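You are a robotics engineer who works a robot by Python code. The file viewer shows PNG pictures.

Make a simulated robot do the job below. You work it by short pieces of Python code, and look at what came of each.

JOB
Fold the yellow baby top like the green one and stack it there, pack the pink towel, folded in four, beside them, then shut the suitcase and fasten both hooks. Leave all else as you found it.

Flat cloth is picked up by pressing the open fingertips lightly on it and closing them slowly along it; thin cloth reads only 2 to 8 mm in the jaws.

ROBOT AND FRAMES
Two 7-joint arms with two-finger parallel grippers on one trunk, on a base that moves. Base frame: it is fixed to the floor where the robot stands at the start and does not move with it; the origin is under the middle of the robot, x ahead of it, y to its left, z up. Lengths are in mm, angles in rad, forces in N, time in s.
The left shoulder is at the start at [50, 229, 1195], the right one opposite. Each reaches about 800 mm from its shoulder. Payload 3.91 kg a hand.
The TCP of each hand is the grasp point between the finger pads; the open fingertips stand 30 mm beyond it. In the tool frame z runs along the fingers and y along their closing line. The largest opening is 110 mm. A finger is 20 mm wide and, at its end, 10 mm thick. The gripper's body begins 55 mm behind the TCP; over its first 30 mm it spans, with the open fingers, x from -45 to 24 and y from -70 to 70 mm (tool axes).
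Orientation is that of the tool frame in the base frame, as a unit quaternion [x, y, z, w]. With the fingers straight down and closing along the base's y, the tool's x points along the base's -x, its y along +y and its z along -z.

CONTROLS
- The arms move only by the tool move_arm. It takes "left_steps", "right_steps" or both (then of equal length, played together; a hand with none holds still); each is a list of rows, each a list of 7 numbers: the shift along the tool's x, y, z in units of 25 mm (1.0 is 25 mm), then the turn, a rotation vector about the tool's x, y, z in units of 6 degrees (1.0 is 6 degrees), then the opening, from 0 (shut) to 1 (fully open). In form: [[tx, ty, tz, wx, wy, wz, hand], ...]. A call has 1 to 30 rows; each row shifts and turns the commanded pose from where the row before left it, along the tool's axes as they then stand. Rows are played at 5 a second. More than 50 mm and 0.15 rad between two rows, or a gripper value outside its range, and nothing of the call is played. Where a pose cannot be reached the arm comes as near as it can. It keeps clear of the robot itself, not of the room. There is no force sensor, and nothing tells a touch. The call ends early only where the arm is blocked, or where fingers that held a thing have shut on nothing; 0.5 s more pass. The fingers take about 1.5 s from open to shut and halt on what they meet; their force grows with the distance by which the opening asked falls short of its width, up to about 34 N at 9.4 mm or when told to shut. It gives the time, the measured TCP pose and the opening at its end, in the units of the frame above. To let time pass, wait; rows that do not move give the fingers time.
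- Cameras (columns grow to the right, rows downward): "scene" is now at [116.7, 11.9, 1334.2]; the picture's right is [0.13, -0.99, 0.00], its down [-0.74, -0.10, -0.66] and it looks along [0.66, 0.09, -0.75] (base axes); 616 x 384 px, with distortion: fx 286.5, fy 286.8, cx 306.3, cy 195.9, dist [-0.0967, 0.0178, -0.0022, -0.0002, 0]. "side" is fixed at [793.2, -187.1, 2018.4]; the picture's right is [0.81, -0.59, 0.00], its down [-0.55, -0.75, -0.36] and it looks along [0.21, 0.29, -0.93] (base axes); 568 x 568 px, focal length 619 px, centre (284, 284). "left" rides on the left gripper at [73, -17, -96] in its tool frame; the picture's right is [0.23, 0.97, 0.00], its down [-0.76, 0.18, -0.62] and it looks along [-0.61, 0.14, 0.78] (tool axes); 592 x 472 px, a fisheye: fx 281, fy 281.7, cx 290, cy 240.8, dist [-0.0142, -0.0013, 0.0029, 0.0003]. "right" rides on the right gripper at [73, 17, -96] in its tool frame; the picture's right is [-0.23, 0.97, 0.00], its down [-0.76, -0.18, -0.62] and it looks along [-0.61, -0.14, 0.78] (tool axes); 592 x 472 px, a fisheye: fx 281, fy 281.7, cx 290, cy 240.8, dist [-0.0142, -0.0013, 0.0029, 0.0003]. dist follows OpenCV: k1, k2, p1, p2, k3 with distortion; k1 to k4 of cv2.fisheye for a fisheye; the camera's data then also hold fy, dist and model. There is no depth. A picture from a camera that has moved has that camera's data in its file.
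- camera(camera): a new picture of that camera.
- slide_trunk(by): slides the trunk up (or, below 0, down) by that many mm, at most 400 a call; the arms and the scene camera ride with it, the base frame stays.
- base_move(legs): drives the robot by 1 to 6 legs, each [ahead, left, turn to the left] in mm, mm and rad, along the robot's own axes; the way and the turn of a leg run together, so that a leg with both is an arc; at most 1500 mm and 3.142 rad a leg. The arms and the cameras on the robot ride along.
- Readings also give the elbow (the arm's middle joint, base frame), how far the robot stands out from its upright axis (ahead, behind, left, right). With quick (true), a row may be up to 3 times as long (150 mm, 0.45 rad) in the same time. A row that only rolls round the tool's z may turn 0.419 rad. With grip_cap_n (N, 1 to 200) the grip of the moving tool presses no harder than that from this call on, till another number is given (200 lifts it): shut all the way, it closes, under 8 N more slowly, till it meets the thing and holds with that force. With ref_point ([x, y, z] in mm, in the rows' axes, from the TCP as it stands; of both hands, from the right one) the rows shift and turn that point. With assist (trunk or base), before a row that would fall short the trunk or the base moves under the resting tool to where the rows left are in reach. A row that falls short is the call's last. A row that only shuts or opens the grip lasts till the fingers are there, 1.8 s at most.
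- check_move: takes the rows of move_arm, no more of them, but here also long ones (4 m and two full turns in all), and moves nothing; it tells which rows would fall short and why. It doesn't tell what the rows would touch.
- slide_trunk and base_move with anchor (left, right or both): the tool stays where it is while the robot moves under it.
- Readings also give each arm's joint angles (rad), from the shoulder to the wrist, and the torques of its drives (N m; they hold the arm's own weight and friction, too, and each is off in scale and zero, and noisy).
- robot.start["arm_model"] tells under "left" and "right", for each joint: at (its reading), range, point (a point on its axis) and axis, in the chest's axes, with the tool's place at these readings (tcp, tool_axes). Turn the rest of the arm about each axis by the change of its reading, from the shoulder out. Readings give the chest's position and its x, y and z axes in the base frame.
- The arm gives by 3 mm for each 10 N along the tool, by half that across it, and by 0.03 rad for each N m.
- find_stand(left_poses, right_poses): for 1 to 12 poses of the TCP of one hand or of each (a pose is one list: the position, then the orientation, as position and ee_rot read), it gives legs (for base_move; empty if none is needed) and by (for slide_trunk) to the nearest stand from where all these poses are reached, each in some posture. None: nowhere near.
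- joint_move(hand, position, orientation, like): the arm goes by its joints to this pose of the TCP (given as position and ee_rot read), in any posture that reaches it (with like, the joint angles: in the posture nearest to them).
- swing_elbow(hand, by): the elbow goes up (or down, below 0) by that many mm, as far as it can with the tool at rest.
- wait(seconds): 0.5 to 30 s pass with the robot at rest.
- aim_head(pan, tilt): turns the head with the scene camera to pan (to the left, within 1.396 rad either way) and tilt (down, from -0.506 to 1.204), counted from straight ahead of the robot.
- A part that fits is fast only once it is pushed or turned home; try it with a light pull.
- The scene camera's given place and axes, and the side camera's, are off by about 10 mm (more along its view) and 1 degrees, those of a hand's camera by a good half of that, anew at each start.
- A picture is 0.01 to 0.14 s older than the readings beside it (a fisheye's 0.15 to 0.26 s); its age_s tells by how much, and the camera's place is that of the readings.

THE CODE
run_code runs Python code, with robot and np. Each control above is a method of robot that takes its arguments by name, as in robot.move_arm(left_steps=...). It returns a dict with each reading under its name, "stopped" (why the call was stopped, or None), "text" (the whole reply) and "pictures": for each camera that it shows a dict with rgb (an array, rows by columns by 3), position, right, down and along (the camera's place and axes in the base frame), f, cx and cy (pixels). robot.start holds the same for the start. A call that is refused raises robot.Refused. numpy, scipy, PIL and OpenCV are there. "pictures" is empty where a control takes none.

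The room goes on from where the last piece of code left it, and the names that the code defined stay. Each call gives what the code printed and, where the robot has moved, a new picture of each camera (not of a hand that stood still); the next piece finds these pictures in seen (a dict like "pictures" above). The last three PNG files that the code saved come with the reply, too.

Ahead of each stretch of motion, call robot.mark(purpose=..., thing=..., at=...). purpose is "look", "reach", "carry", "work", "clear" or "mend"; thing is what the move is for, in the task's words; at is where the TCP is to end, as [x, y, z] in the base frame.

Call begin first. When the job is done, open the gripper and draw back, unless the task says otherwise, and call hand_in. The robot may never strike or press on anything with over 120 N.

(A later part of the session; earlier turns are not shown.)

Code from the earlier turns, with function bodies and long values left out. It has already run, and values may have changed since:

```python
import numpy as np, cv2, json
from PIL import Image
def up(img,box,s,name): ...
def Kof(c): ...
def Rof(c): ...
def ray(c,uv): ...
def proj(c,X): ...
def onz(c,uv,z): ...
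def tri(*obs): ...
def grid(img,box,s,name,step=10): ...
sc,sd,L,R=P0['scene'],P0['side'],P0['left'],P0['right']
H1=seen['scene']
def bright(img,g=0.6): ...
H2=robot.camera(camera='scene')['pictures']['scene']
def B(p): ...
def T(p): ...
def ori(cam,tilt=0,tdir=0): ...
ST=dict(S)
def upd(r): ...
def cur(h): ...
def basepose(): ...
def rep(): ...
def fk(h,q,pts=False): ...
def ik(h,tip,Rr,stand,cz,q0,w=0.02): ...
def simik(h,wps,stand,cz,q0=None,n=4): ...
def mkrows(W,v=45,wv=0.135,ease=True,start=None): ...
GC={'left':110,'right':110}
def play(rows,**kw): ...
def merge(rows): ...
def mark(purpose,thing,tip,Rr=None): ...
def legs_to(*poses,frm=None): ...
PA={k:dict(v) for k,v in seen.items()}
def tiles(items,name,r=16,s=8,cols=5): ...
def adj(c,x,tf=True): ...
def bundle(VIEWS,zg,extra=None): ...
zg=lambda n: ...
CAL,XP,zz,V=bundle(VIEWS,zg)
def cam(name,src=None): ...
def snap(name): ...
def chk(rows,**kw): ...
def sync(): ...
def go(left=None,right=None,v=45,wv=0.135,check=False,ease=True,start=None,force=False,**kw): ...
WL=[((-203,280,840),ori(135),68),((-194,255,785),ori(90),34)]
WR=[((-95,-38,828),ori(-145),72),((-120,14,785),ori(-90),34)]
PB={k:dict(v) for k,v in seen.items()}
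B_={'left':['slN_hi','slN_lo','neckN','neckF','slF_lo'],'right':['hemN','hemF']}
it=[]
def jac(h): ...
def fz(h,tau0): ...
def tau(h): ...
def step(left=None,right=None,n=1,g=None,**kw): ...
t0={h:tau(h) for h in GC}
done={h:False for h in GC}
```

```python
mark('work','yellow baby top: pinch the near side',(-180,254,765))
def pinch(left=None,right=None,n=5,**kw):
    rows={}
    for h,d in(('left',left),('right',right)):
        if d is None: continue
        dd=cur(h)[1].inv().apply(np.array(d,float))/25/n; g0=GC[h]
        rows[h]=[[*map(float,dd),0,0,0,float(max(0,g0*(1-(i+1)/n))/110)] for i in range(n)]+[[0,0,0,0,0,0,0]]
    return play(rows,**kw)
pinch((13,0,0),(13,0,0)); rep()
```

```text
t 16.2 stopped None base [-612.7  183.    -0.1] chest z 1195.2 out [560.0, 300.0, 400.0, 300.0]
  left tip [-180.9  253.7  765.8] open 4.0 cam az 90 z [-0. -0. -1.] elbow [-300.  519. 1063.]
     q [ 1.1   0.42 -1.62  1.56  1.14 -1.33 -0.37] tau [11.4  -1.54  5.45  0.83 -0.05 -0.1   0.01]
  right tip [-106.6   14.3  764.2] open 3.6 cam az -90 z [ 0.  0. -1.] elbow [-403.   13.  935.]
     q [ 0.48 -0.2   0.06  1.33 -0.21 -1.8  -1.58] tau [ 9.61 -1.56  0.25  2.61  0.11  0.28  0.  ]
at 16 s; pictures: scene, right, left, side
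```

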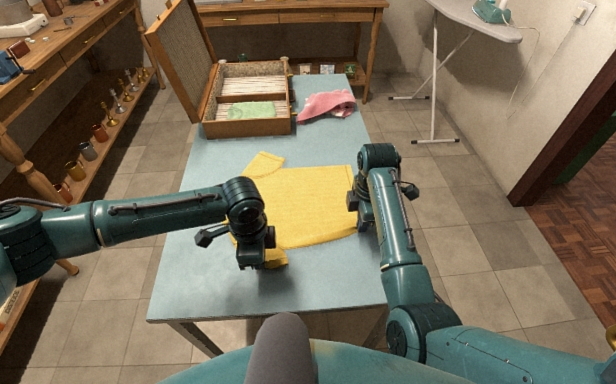

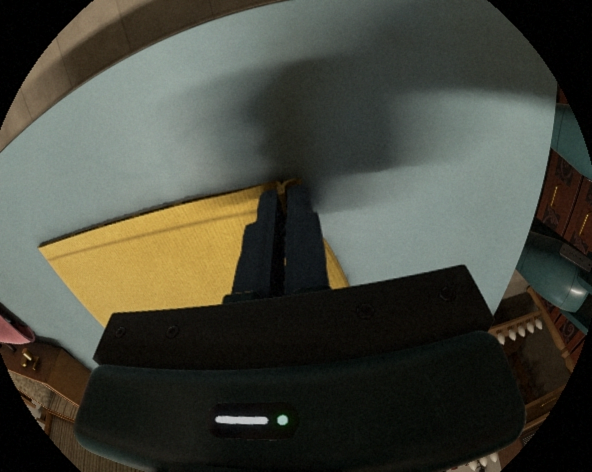

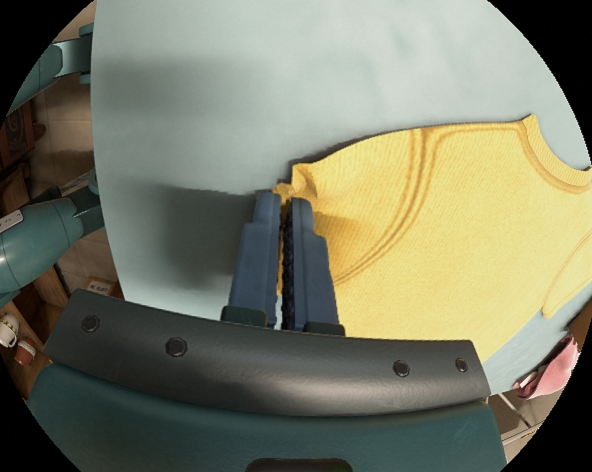

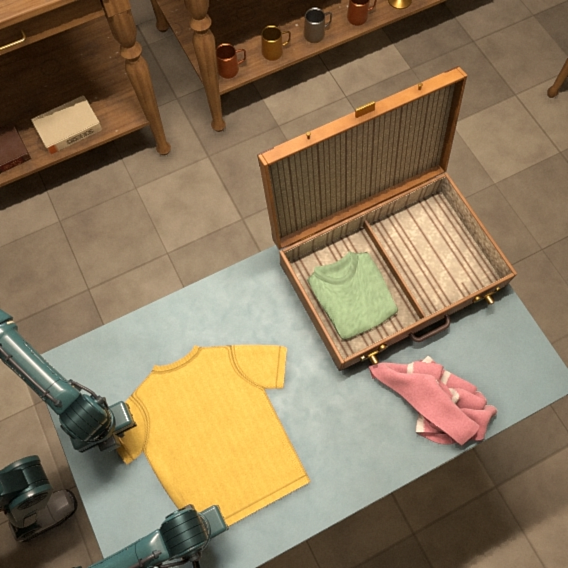

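```python
cs=cam('side')
print([onz(cs,uv,767).round(0) for uv in[(309.5,482),(286,346.5),(194,345),(153,365)]])
WL=[((-166,254,808),ori(90),0),((-126,254,846),ori(90,3,0),0),((-72,254,850),ori(90,8,0),0),((-26,254,820),ori(90,12,0),0),((2,254,784),ori(90,15,0),0)]
WR=[((-103,14,781),ori(-90),0),((-93,14,795),ori(-90),0),((-78,14,798),ori(-90),0),((-65,14,791),ori(-90),0),((-57,14,781),ori(-90),0)]
mark('work','yellow baby top: fold the near side in',(2,254,784))
go(WL,WR,v=25); rep()
```

```text
[array([116.,  -2., 767.]), array([200., 259., 767.]), array([ 29., 351., 767.]), array([-64., 351., 767.])]
t 19.4 stopped None base [-612.7  183.    -0.1] chest z 1194.5 out [640.0, 300.0, 320.0, 300.0]
  left tip [  3.2 255.4 783.4] open 4.0 cam az 90 z [ 0.26  0.   -0.96] elbow [-273.  443. 1079.]
     q [ 1.19  0.17 -1.55  0.91  1.08 -1.13 -0.72] tau [15.52 -1.87  5.41  1.39 -0.01 -0.09  0.  ]
  right tip [-56.8  13.8 778.2] open 3.6 cam az -90 z [ 0.  0. -1.] elbow [-356.    6.  967.]
     q [ 0.67 -0.18  0.08  1.08 -0.19 -1.74 -1.56] tau [12.28 -1.98 -0.02  3.81  0.04 -0.01 -0.01]
at 20 s; pictures: scene, right, left, side
```

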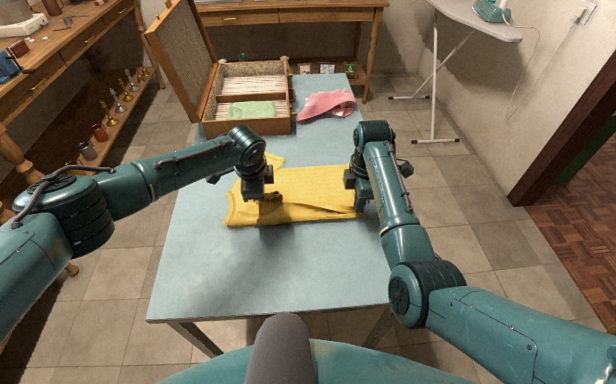

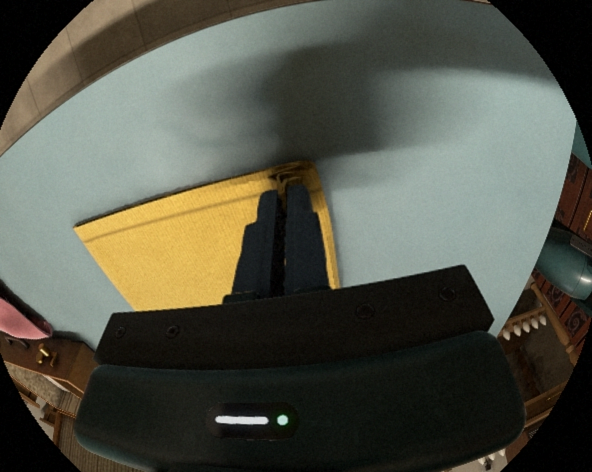

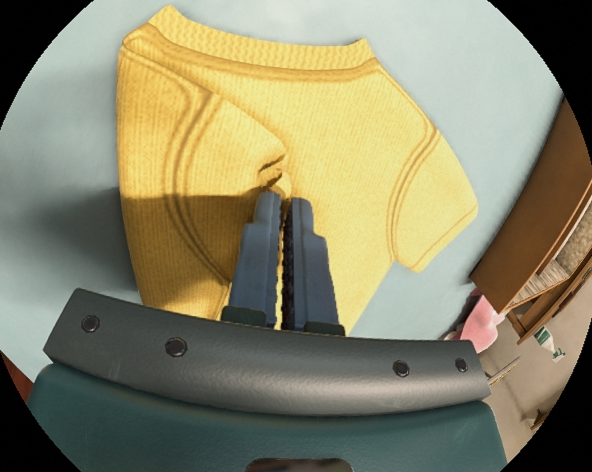

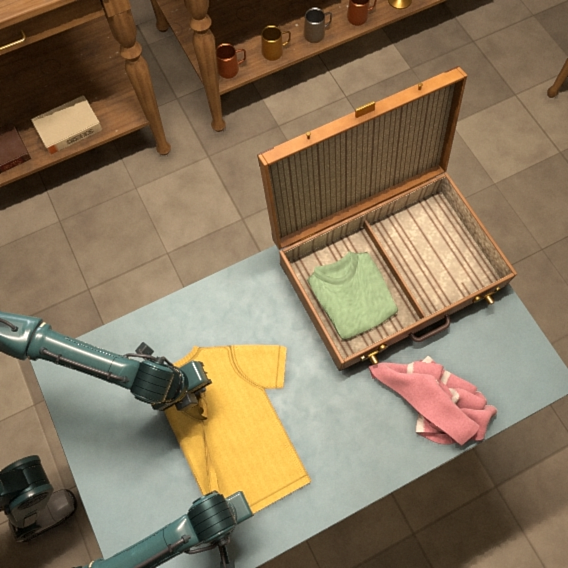

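```python
def ortho(c,box,z,s=2.0,g=None,lines=50):
    u0,v0,u1,v1=box; U,V=np.meshgrid(np.arange(u0,u1,1/s),np.arange(v1,v0,-1/s))
    X=np.c_[U.ravel(),V.ravel(),np.full(U.size,z)]; uv=proj(c,X).astype(np.float32)
    uv[(X-c['position'])@c['along']<=0]=-10
    img=c['rgb'] if g is None else bright(c['rgb'],g)
    im=cv2.remap(img,uv[:,0].reshape(U.shape),uv[:,1].reshape(U.shape),cv2.INTER_CUBIC); ov=im.copy()
    for u in range(int(np.ceil(u0/lines))*lines,u1,lines):
        x=int((u-u0)*s); cv2.line(ov,(x,0),(x,im.shape[0]),(0,0,255),1)
    for v in range(int(np.ceil(v0/lines))*lines,v1,lines):
        y=int((v1-v)*s); cv2.line(ov,(0,y),(im.shape[1],y),(0,0,255),1)
    im=cv2.addWeighted(im,.75,ov,.25,0)
    for u in range(int(np.ceil(u0/lines))*lines,u1,lines): cv2.putText(im,str(u),(int((u-u0)*s)+2,12),0,.4,(255,255,255),1)
    for v in range(int(np.ceil(v0/lines))*lines,v1,lines): cv2.putText(im,str(v),(2,int((v1-v)*s)-2),0,.4,(255,255,255),1)
    return im
def orthos(cams,box,z,s=2.0,name='a.png',**kw):
    Image.fromarray(np.hstack([ortho(cam(c) if isinstance(c,str) else c,box,z,s,**kw) for c in cams])).save(name)
orthos(['scene','side','left','right'],(-130,-30,80,380),769,1.9)
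up(seen['scene']['rgb'],(210,150,390,240),6,'b.png')
```

```text
at 20 s; pictures: a.png, b.png
```

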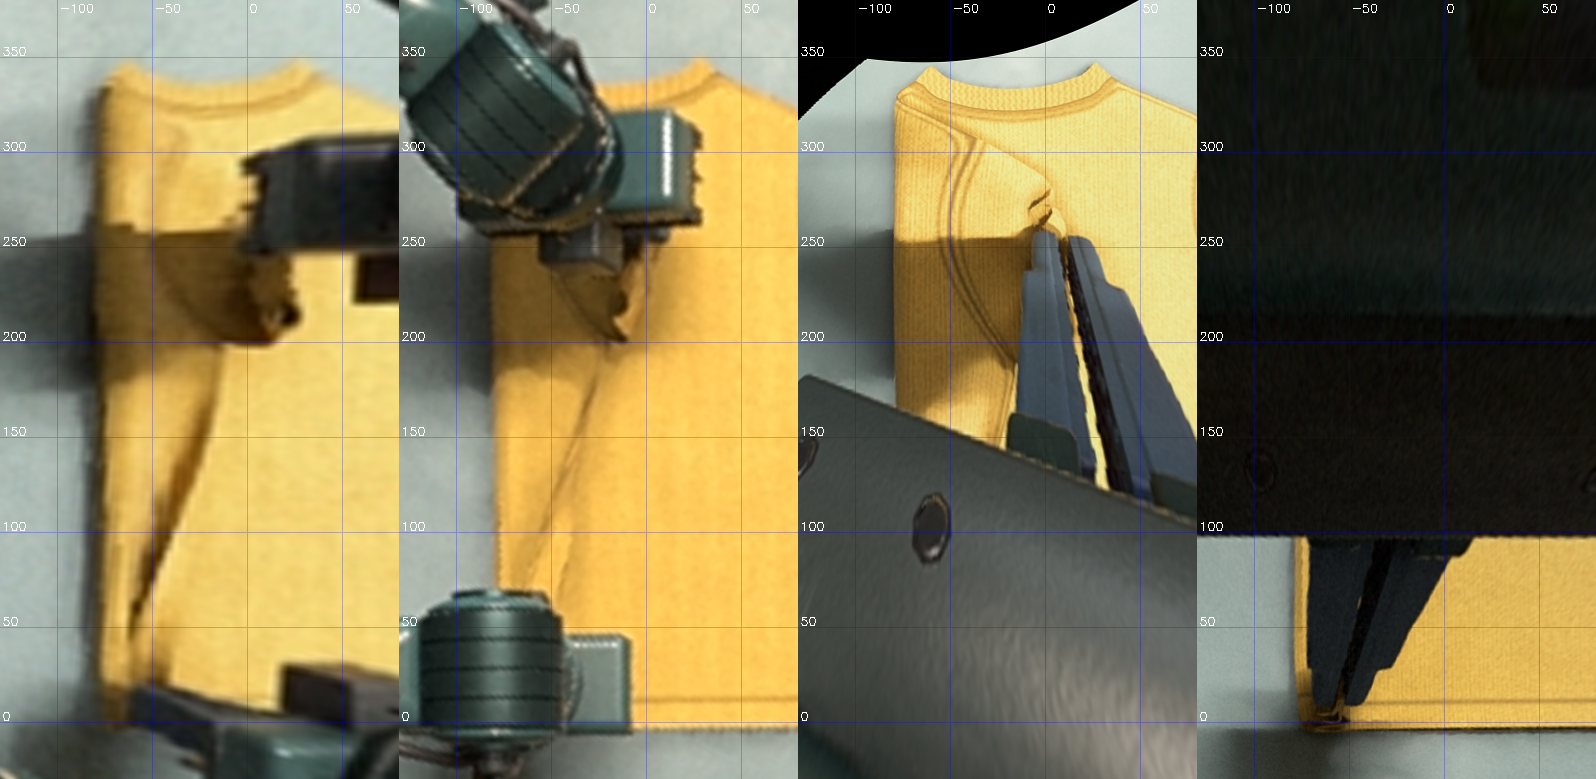

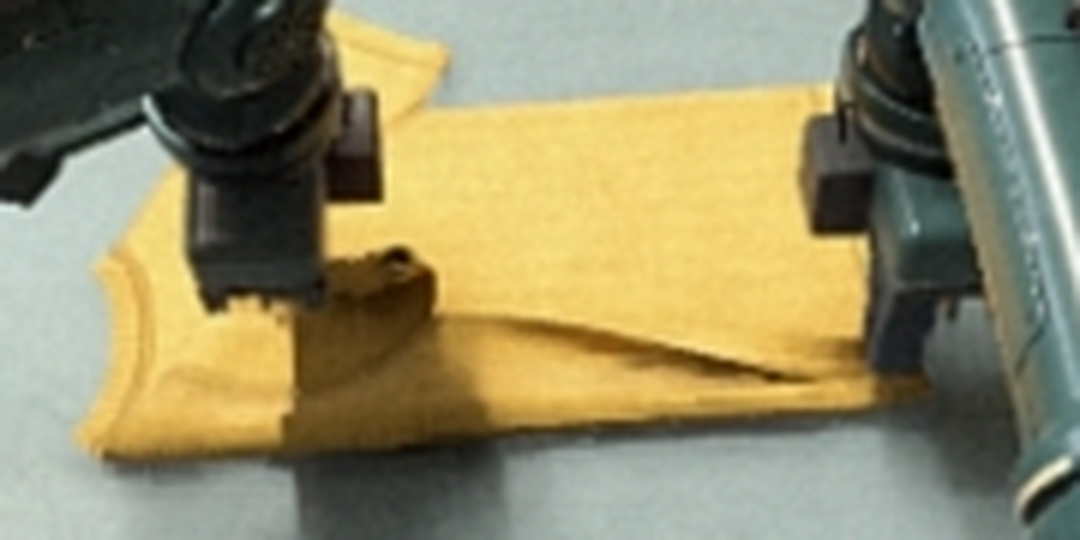

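```python
WL=[((-5,255,779),ori(90,15,0),0),((-2,255,779),ori(90,15,0),28),((8,255,786),ori(90,16,0),34),((-5,258,830),ori(90,16,0),40),((-90,290,890),ori(110,15,0),45)]
WR=[((-57,14,776),ori(-90),0),((-42,14,776),ori(-90),28),((-18,14,779),ori(-90,4,0),34),((-8,12,810),ori(-90,10,0),40),((-70,-15,860),ori(-110,20,0),45)]
mark('clear','yellow baby top',(-90,290,890))
go(WL,WR,v=25); rep()
orthos(['scene','side','left','right'],(-130,-30,80,380),769,1.9)
```

```text
t 22.3 stopped None base [-612.7  183.    -0.1] chest z 1195.5 out [570.0, 300.0, 430.0, 300.0]
  left tip [-90.3 290.6 890. ] open 44.8 cam az 110 z [ 0.26 -0.   -0.97] elbow [-294.  553. 1118.]
     q [ 1.28  0.54 -1.48  1.67  1.08 -1.42 -0.07] tau [12.79 -1.49  7.35  1.26 -0.16  0.03  0.05]
  right tip [-69.9 -14.8 860.1] open 43.4 cam az -109 z [ 0.34  0.   -0.94] elbow [-410.   13.  931.]
     q [ 0.45 -0.2   0.09  1.68 -0.21 -1.77 -1.33] tau [10.72 -1.45 -0.31  3.23  0.24  0.24 -0.03]
at 22 s; pictures: scene, right, left, side, a.png
```

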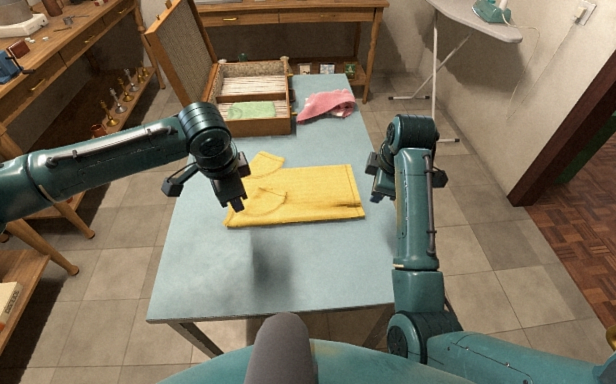

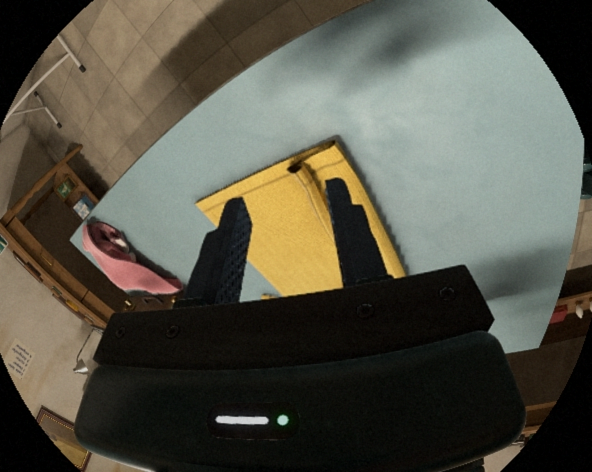

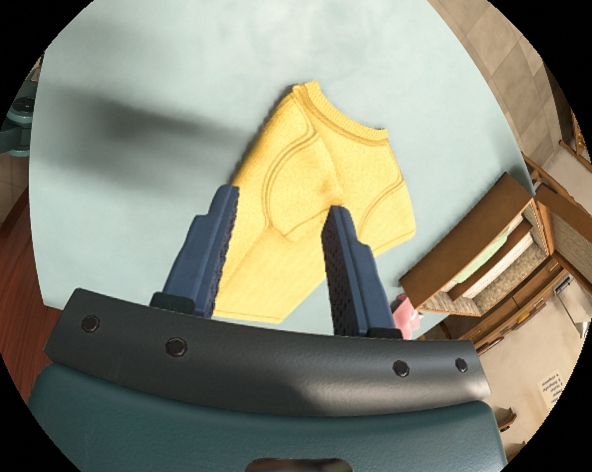

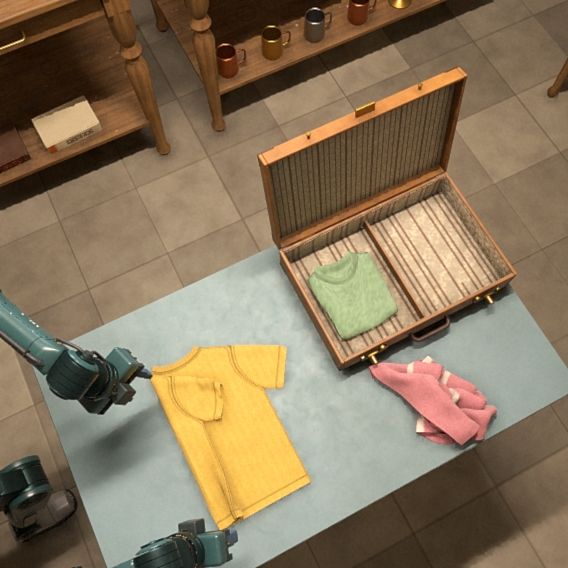

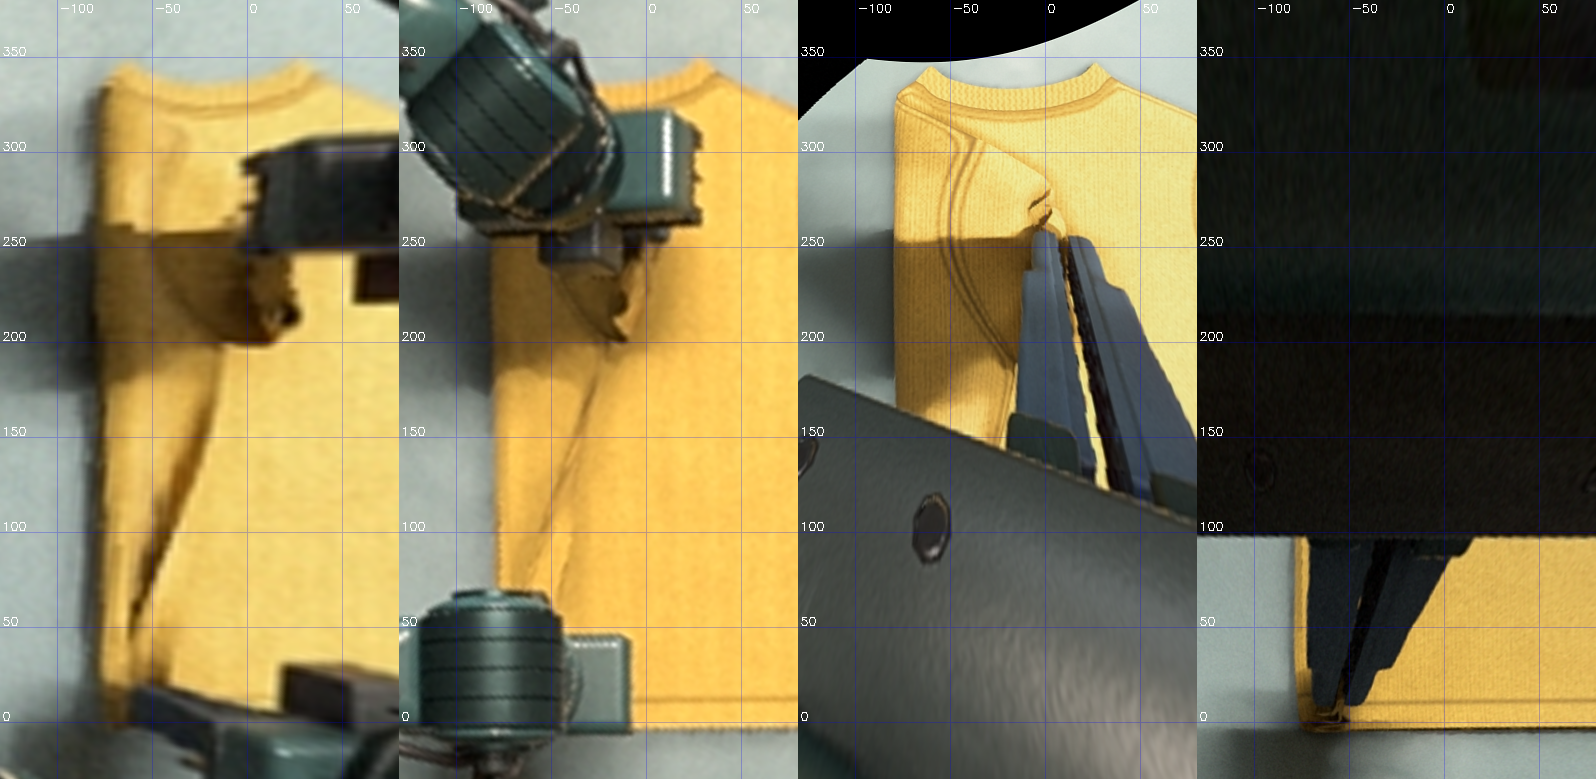

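```python
orthos(['scene','side','left','right'],(-130,-30,80,380),769,1.9)
up(bright(seen['right']['rgb']),(230,120,380,260),6,'b.png')
cs=cam('side'); h2=adj(H2,CAL['scene']); h1=adj(H1,CAL['scene']); s0=adj(sc,CAL['scene']); sA=adj(PA['scene'],CAL['scene'])
for uv in [(163,153),(218,129),(553,95)]: print('leg',onz(cs,uv,0).round(0))
print('bench1 corner',tri((h2,(281,131)),(s0,(103,56)))[0].round(0),'bench2',tri((h2,(299,126)),(s0,(122,48)))[0].round(0))
print('lid near top back',tri((cs,(258.5,154.5)),(h2,(421,116.5))))
print('lid far top back',tri((cs,(459,66.5)),(h2,(468,96))))
print('board corner',tri((h1,(249,49)),(sA,(519,40))))
print('board foot',onz(sA,(457,141),0).round(0),onz(sA,(410,141),0).round(0),onz(sA,(388,98),0).round(0),'far bench leg',onz(sA,(366,102),0).round(0))
print('far bench corner',tri((h1,(137,49)),(s0,(498,15))))
grid(bright(sA['rgb']),(330,0,616,230),4,'c.png')
```

```text
leg [ 223. 1337.    0.]
leg [ 455. 1338.    0.]
leg [1696.  869.    0.]
bench1 corner [ 347. 1364.  810.] bench2 [ 479. 1363.  803.]
lid near top back (array([ 278.75,  517.15, 1085.86]), [array([-0.5, -0.6]), array([0.3, 0.2])])
lid far top back (array([ 689.29,  507.87, 1097.74]), [array([-0.3, -0.4]), array([0.2, 0.1])])
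board corner (array([ 827.21, -965.24,  856.02]), [array([0.1, 0.7]), array([ 0.3, -0.8])])
board foot [ 1115. -1105.     0.] [1141. -736.    0.] [1756. -741.    0.] far bench leg [1703. -527.    0.]
far bench corner (array([1943.56, -634.6 ,  724.6 ]), [array([ 0., -0.]), array([ 0., -0.])])
at 22 s; pictures: a.png, b.png, c.png
```

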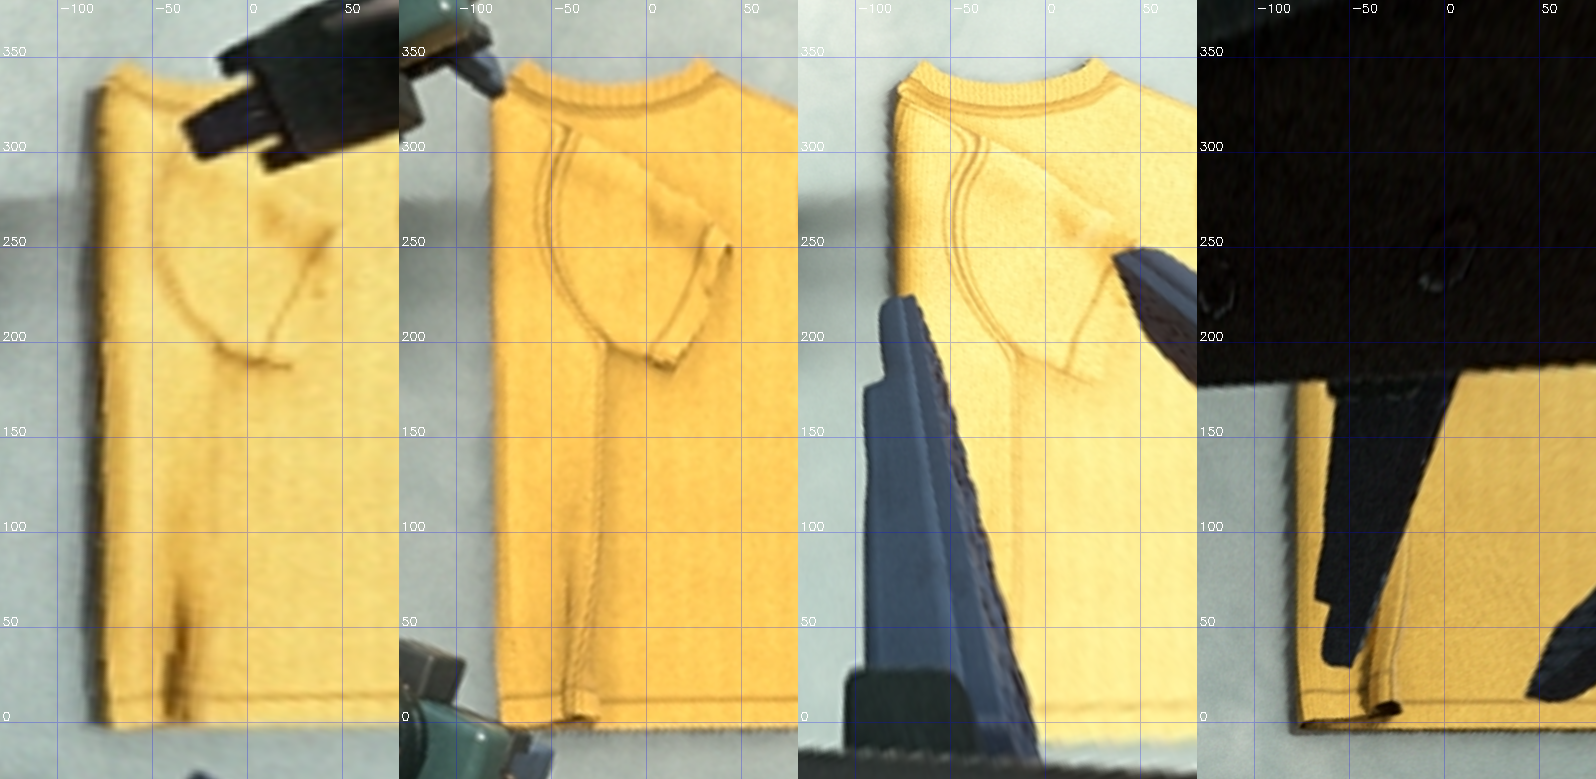

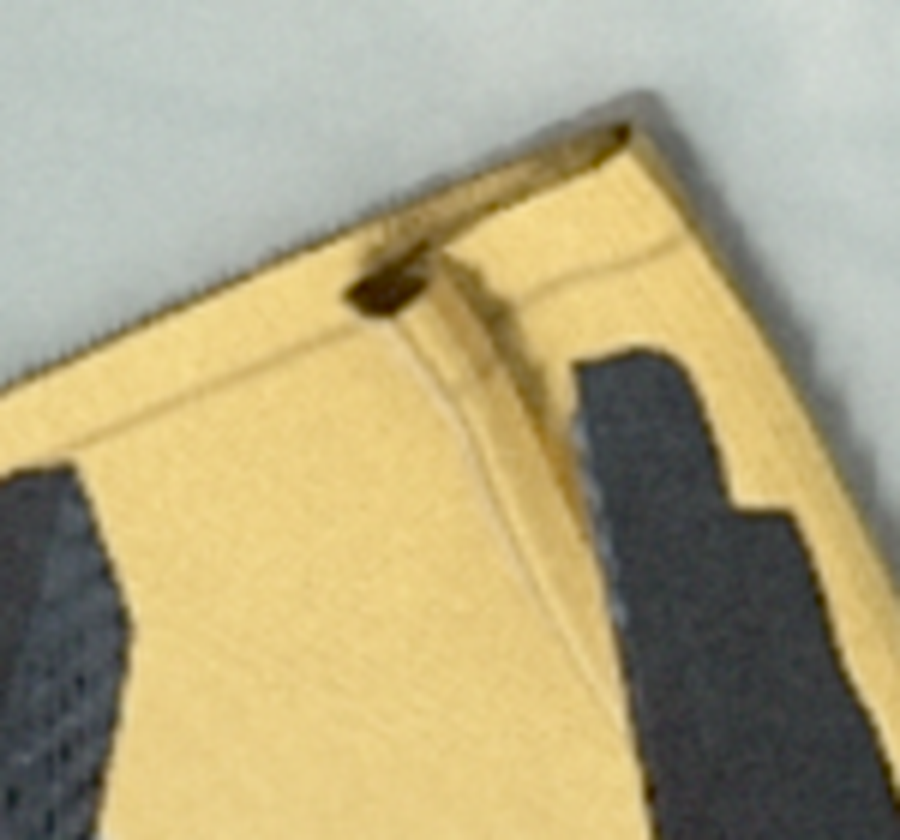

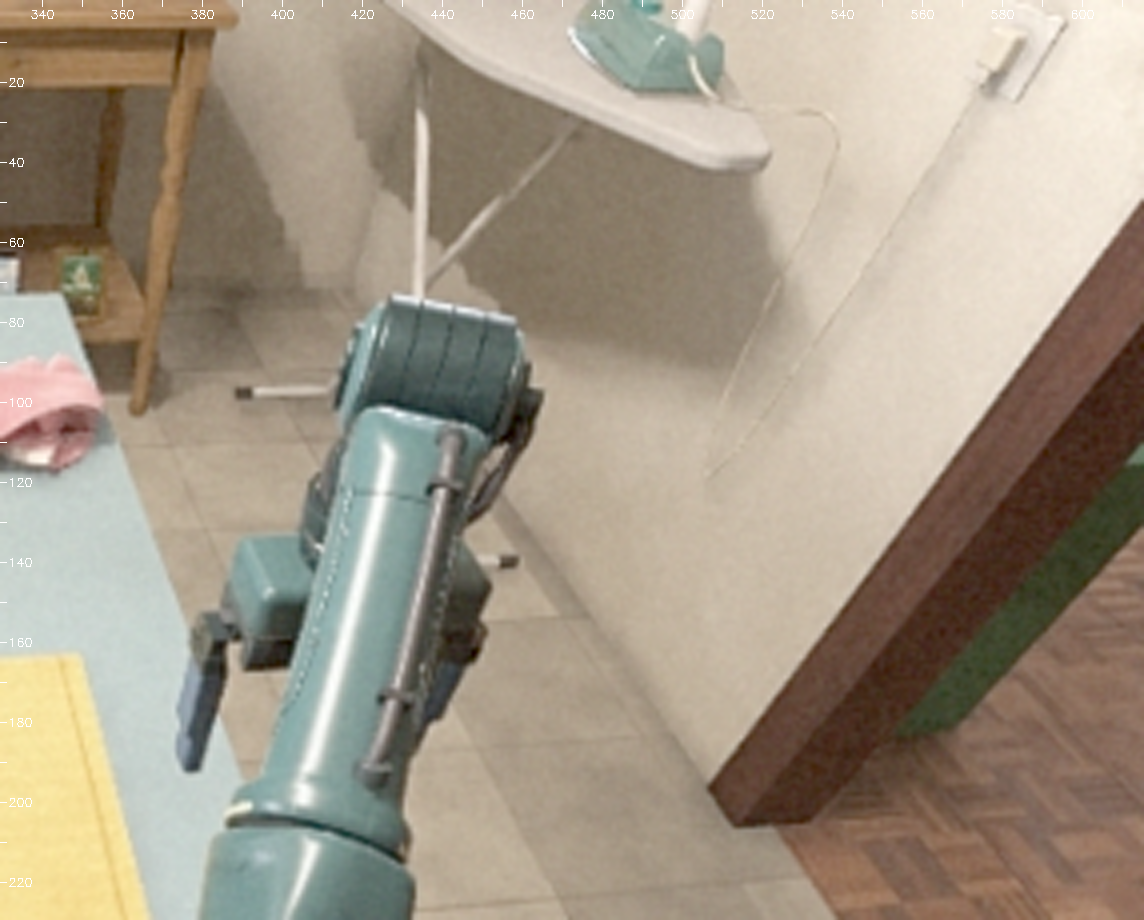

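```python
lb=adj(PB['left'],CAL['left']); la=adj(PA['left'],CAL['left']); l0=adj(L,CAL['left'])
for uv in [(48,130),(33,170),(35,103),(62,200)]: print(uv,onz(lb,uv,0).round(0))
print('knee R disc',tri((lb,(120,172)),(cam('left'),(22,106))))
Image.fromarray(np.hstack([ortho(c,(-1500,-400,500,1600),0,.35,g=.7,lines=250) for c in (l0,lb)])).save('a.png')
Image.fromarray(np.hstack([ortho(c,(-1000,-1300,2200,1700),0,.25,g=.7,lines=500) for c in (h2,sA)])).save('b.png')
print('press',[onz(h2,uv,840).round(0) for uv in[(196,142),(260,126),(176,131)]],'vise',onz(h2,(335,117),840).round(0))
print('bench edge',[onz(h2,uv,z).round(0) for z in(820,840) for uv in[(281,131),(0,221),(299,126)]])
```

```text
(48, 130) [-1159.   -10.     0.]
(33, 170) [-1321.  -212.     0.]
(35, 103) [-1231.   114.     0.]
(62, 200) [-1148.  -359.     0.]
knee R disc (array([-748.3, -151.9,   47. ]), [array([-1.1,  0.3]), array([ 1. , -0.1])])
press [array([-126., 1476.,  840.]), array([ 253., 1444.,  840.]), array([-132., 1727.,  840.])] vise [ 690. 1257.  840.]
bench edge [array([ 319., 1336.,  820.]), array([-940., 1352.,  820.]), array([ 451., 1330.,  820.]), array([ 283., 1291.,  840.]), array([-930., 1306.,  840.]), array([ 411., 1284.,  840.])]
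at 22 s; pictures: a.png, b.png
```

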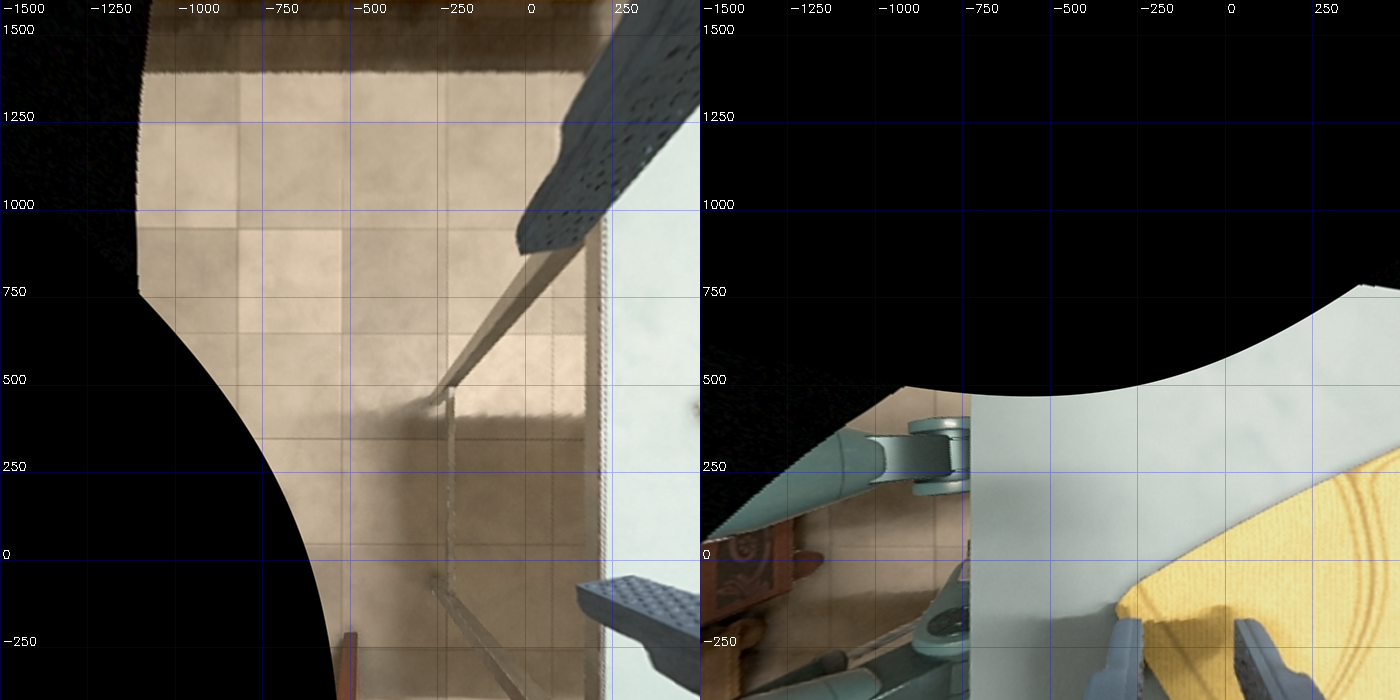

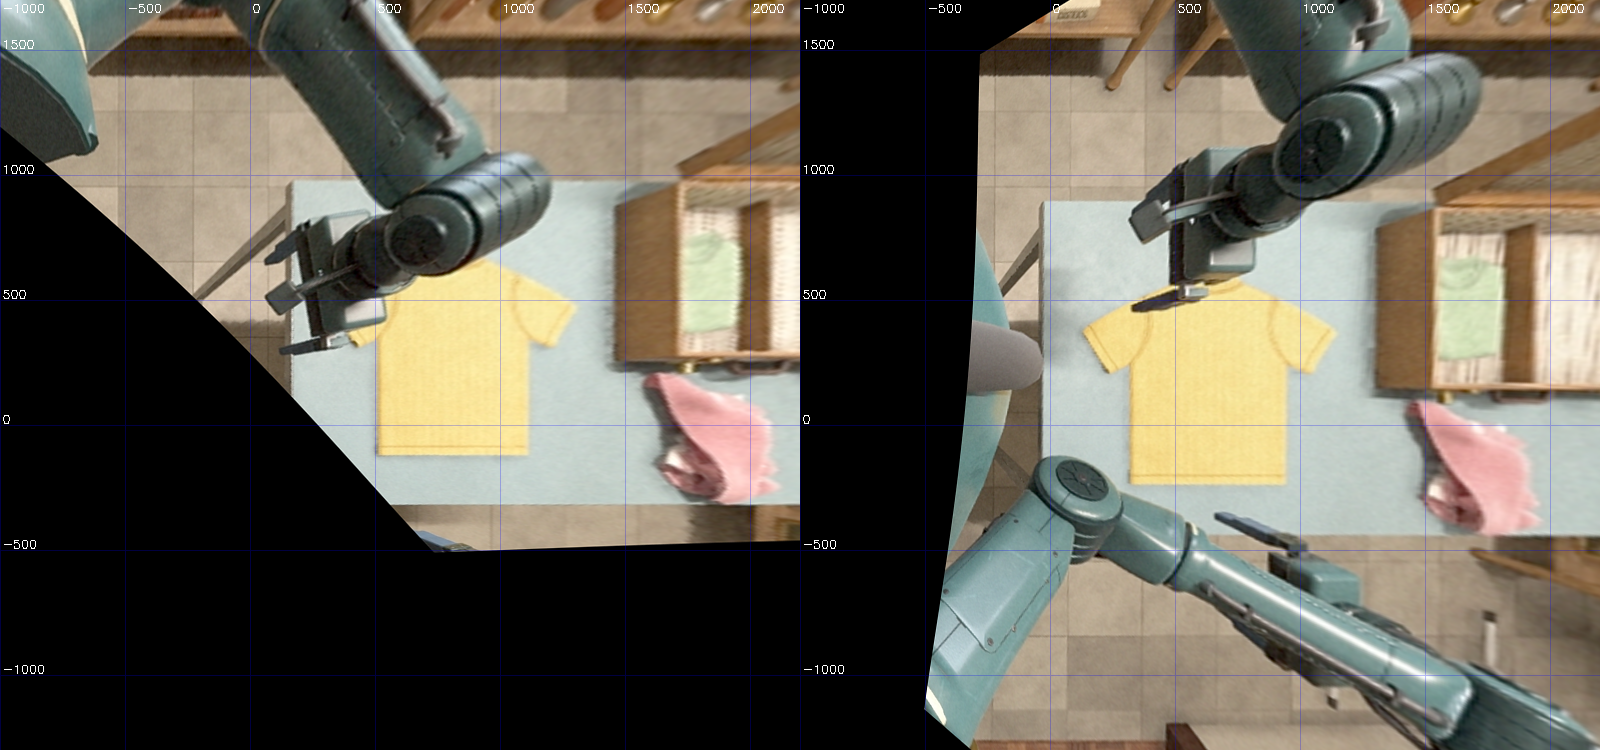

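```python
mark('reach','yellow baby top: far side, from the front of the table',(165,255,850))
r=upd(robot.base_move(legs=legs_to((-613,800,0),(-520,880,0),(450,885,0))))
rep()
```

```text
t 33.7 stopped None base [470.1 867.3   0.5] chest z 1195.5 out [570.0, 300.0, 430.0, 300.0]
  left tip [984.6 977.8 890. ] open 44.8 cam az 110 z [ 0.26  0.   -0.97] elbow [ 779. 1238. 1118.]
     q [ 1.28  0.53 -1.48  1.67  1.08 -1.42 -0.07] tau [13.18 -0.84  7.18  1.41 -0.18 -0.04  0.07]
  right tip [1007.9  673.5  860.7] open 43.4 cam az -108 z [ 0.33  0.01 -0.94] elbow [669. 699. 931.]
     q [ 0.46 -0.2   0.09  1.67 -0.21 -1.77 -1.33] tau [ 9.87 -2.04 -0.35  3.48  0.11  0.4  -0.01]
at 34 s; pictures: scene, right, left, side
```

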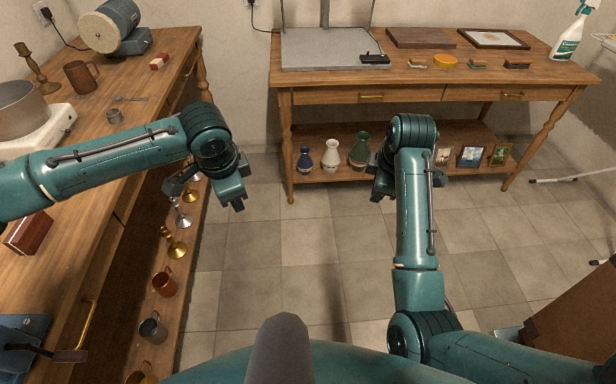

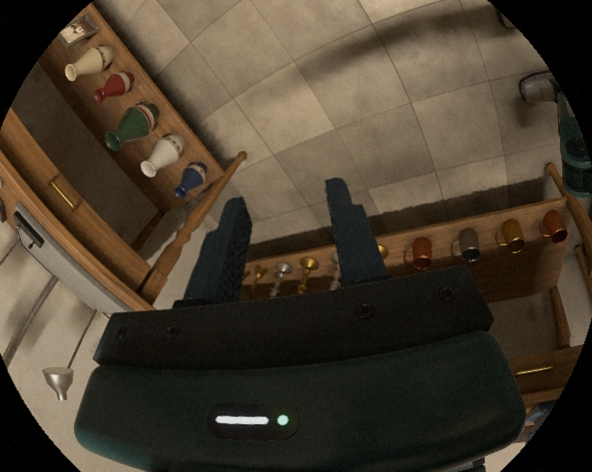

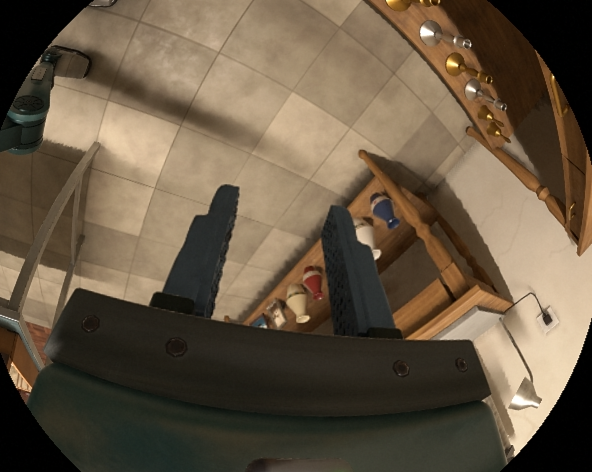

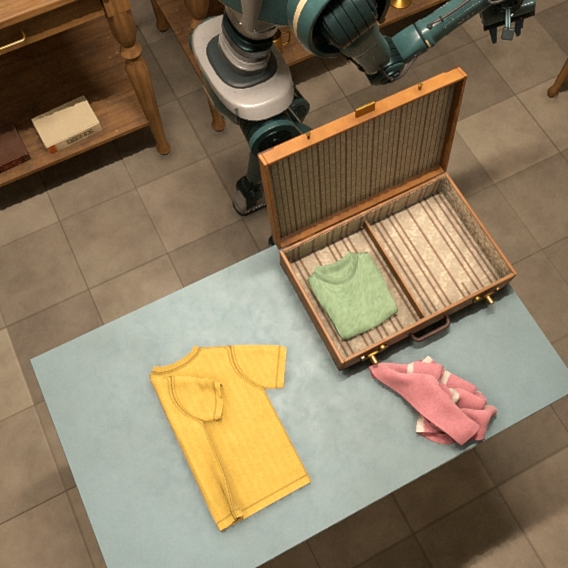

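```python
cl,cr,c_,cs=cam('left'),cam('right'),cam('scene'),cam('side')
print('far bench leg',onz(cs,(553,95),0).round(0),onz(c_,(291,202),0).round(0),onz(cl,(361,152),0).round(0),onz(cr,(245,154),0).round(0))
print('other leg',onz(c_,(504,190),0).round(0),' board feet',onz(c_,(530,182),0).round(0),onz(c_,(591,264),0).round(0))
print('bench corner',tri((c_,(270,86)),(cl,(516,305)))[0].round(0),[onz(c_,uv,830).round(0) for uv in[(270,85),(608,81)]])
print('table leg',onz(cl,(99,144),0).round(0),'toe R',onz(cl,(90,65),20).round(0),'toe L',onz(cr,(519,90),20).round(0),'heel',onz(cs,(237,210),0).round(0))
print('knee R ray',[onz(cl,(28,105),z).round(0) for z in(350,400,450,500)],'knee L',[onz(cr,(575,150),z).round(0) for z in(350,400,450,500)])
grid(bright(seen['left']['rgb']),(0,0,160,400),3,'a.png')
```

```text
far bench leg [1696.  869.    0.] [1705.  875.    0.] [1704.  866.    0.] [1693.  876.    0.]
other leg [1691. -514.    0.]  board feet [1745. -746.    0.] [1120. -746.    0.]
bench corner [1455.  954.  902.] [array([1562.,  918.,  830.]), array([1554., -478.,  830.])]
table leg [690. 445.   0.] toe R [570. 741.  20.] toe L [570. 995.  20.] heel [368. 986.  -0.]
knee R ray [array([534., 703., 350.]), array([563., 729., 400.]), array([593., 756., 450.]), array([623., 782., 500.])] knee L [array([ 541., 1048.,  350.]), array([ 572., 1013.,  400.]), array([603., 977., 450.]), array([634., 942., 500.])]
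at 34 s; pictures: a.png
```

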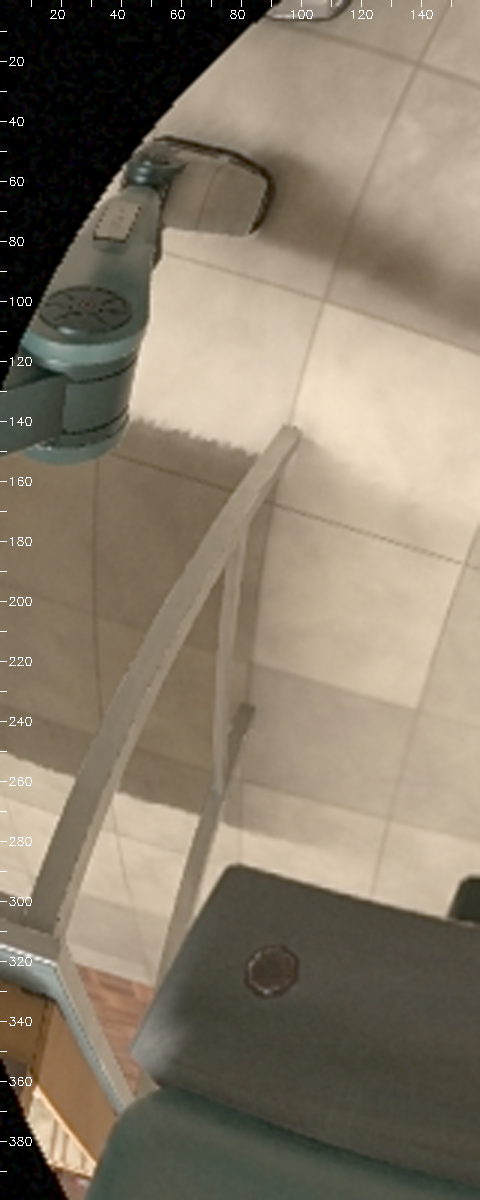

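```python
lg=legs_to((850,875,0),(1120,600,-90),(1100,-30,-90),(720,-450,-180)); print(np.array(lg))
r=upd(robot.base_move(legs=lg)); rep()
```

```text
[[379.89   6.13  -0.01]
 [428.04  -3.93  -1.57]
 [630.   -20.     0.  ]
 [628.32  31.42  -1.57]]
t 46.9 stopped None base [ 677.6 -453.9  179.1] chest z 1195.3 out [570.0, 300.0, 430.0, 300.0]
  left tip [ 154.8 -551.5  889.7] open 44.8 cam az -71 z [-0.26  0.   -0.97] elbow [ 355. -817. 1118.]
     q [ 1.28  0.53 -1.48  1.67  1.08 -1.42 -0.07] tau [12.94 -0.82  7.22  1.35 -0.15  0.    0.05]
  right tip [ 139.1 -246.9  860.3] open 43.4 cam az 70 z [-0.33  0.   -0.94] elbow [ 478. -280.  931.]
     q [ 0.46 -0.2   0.09  1.67 -0.21 -1.77 -1.33] tau [ 9.95 -2.11 -0.58  3.44  0.04  0.35 -0.01]
at 47 s; pictures: scene, right, left, side
```

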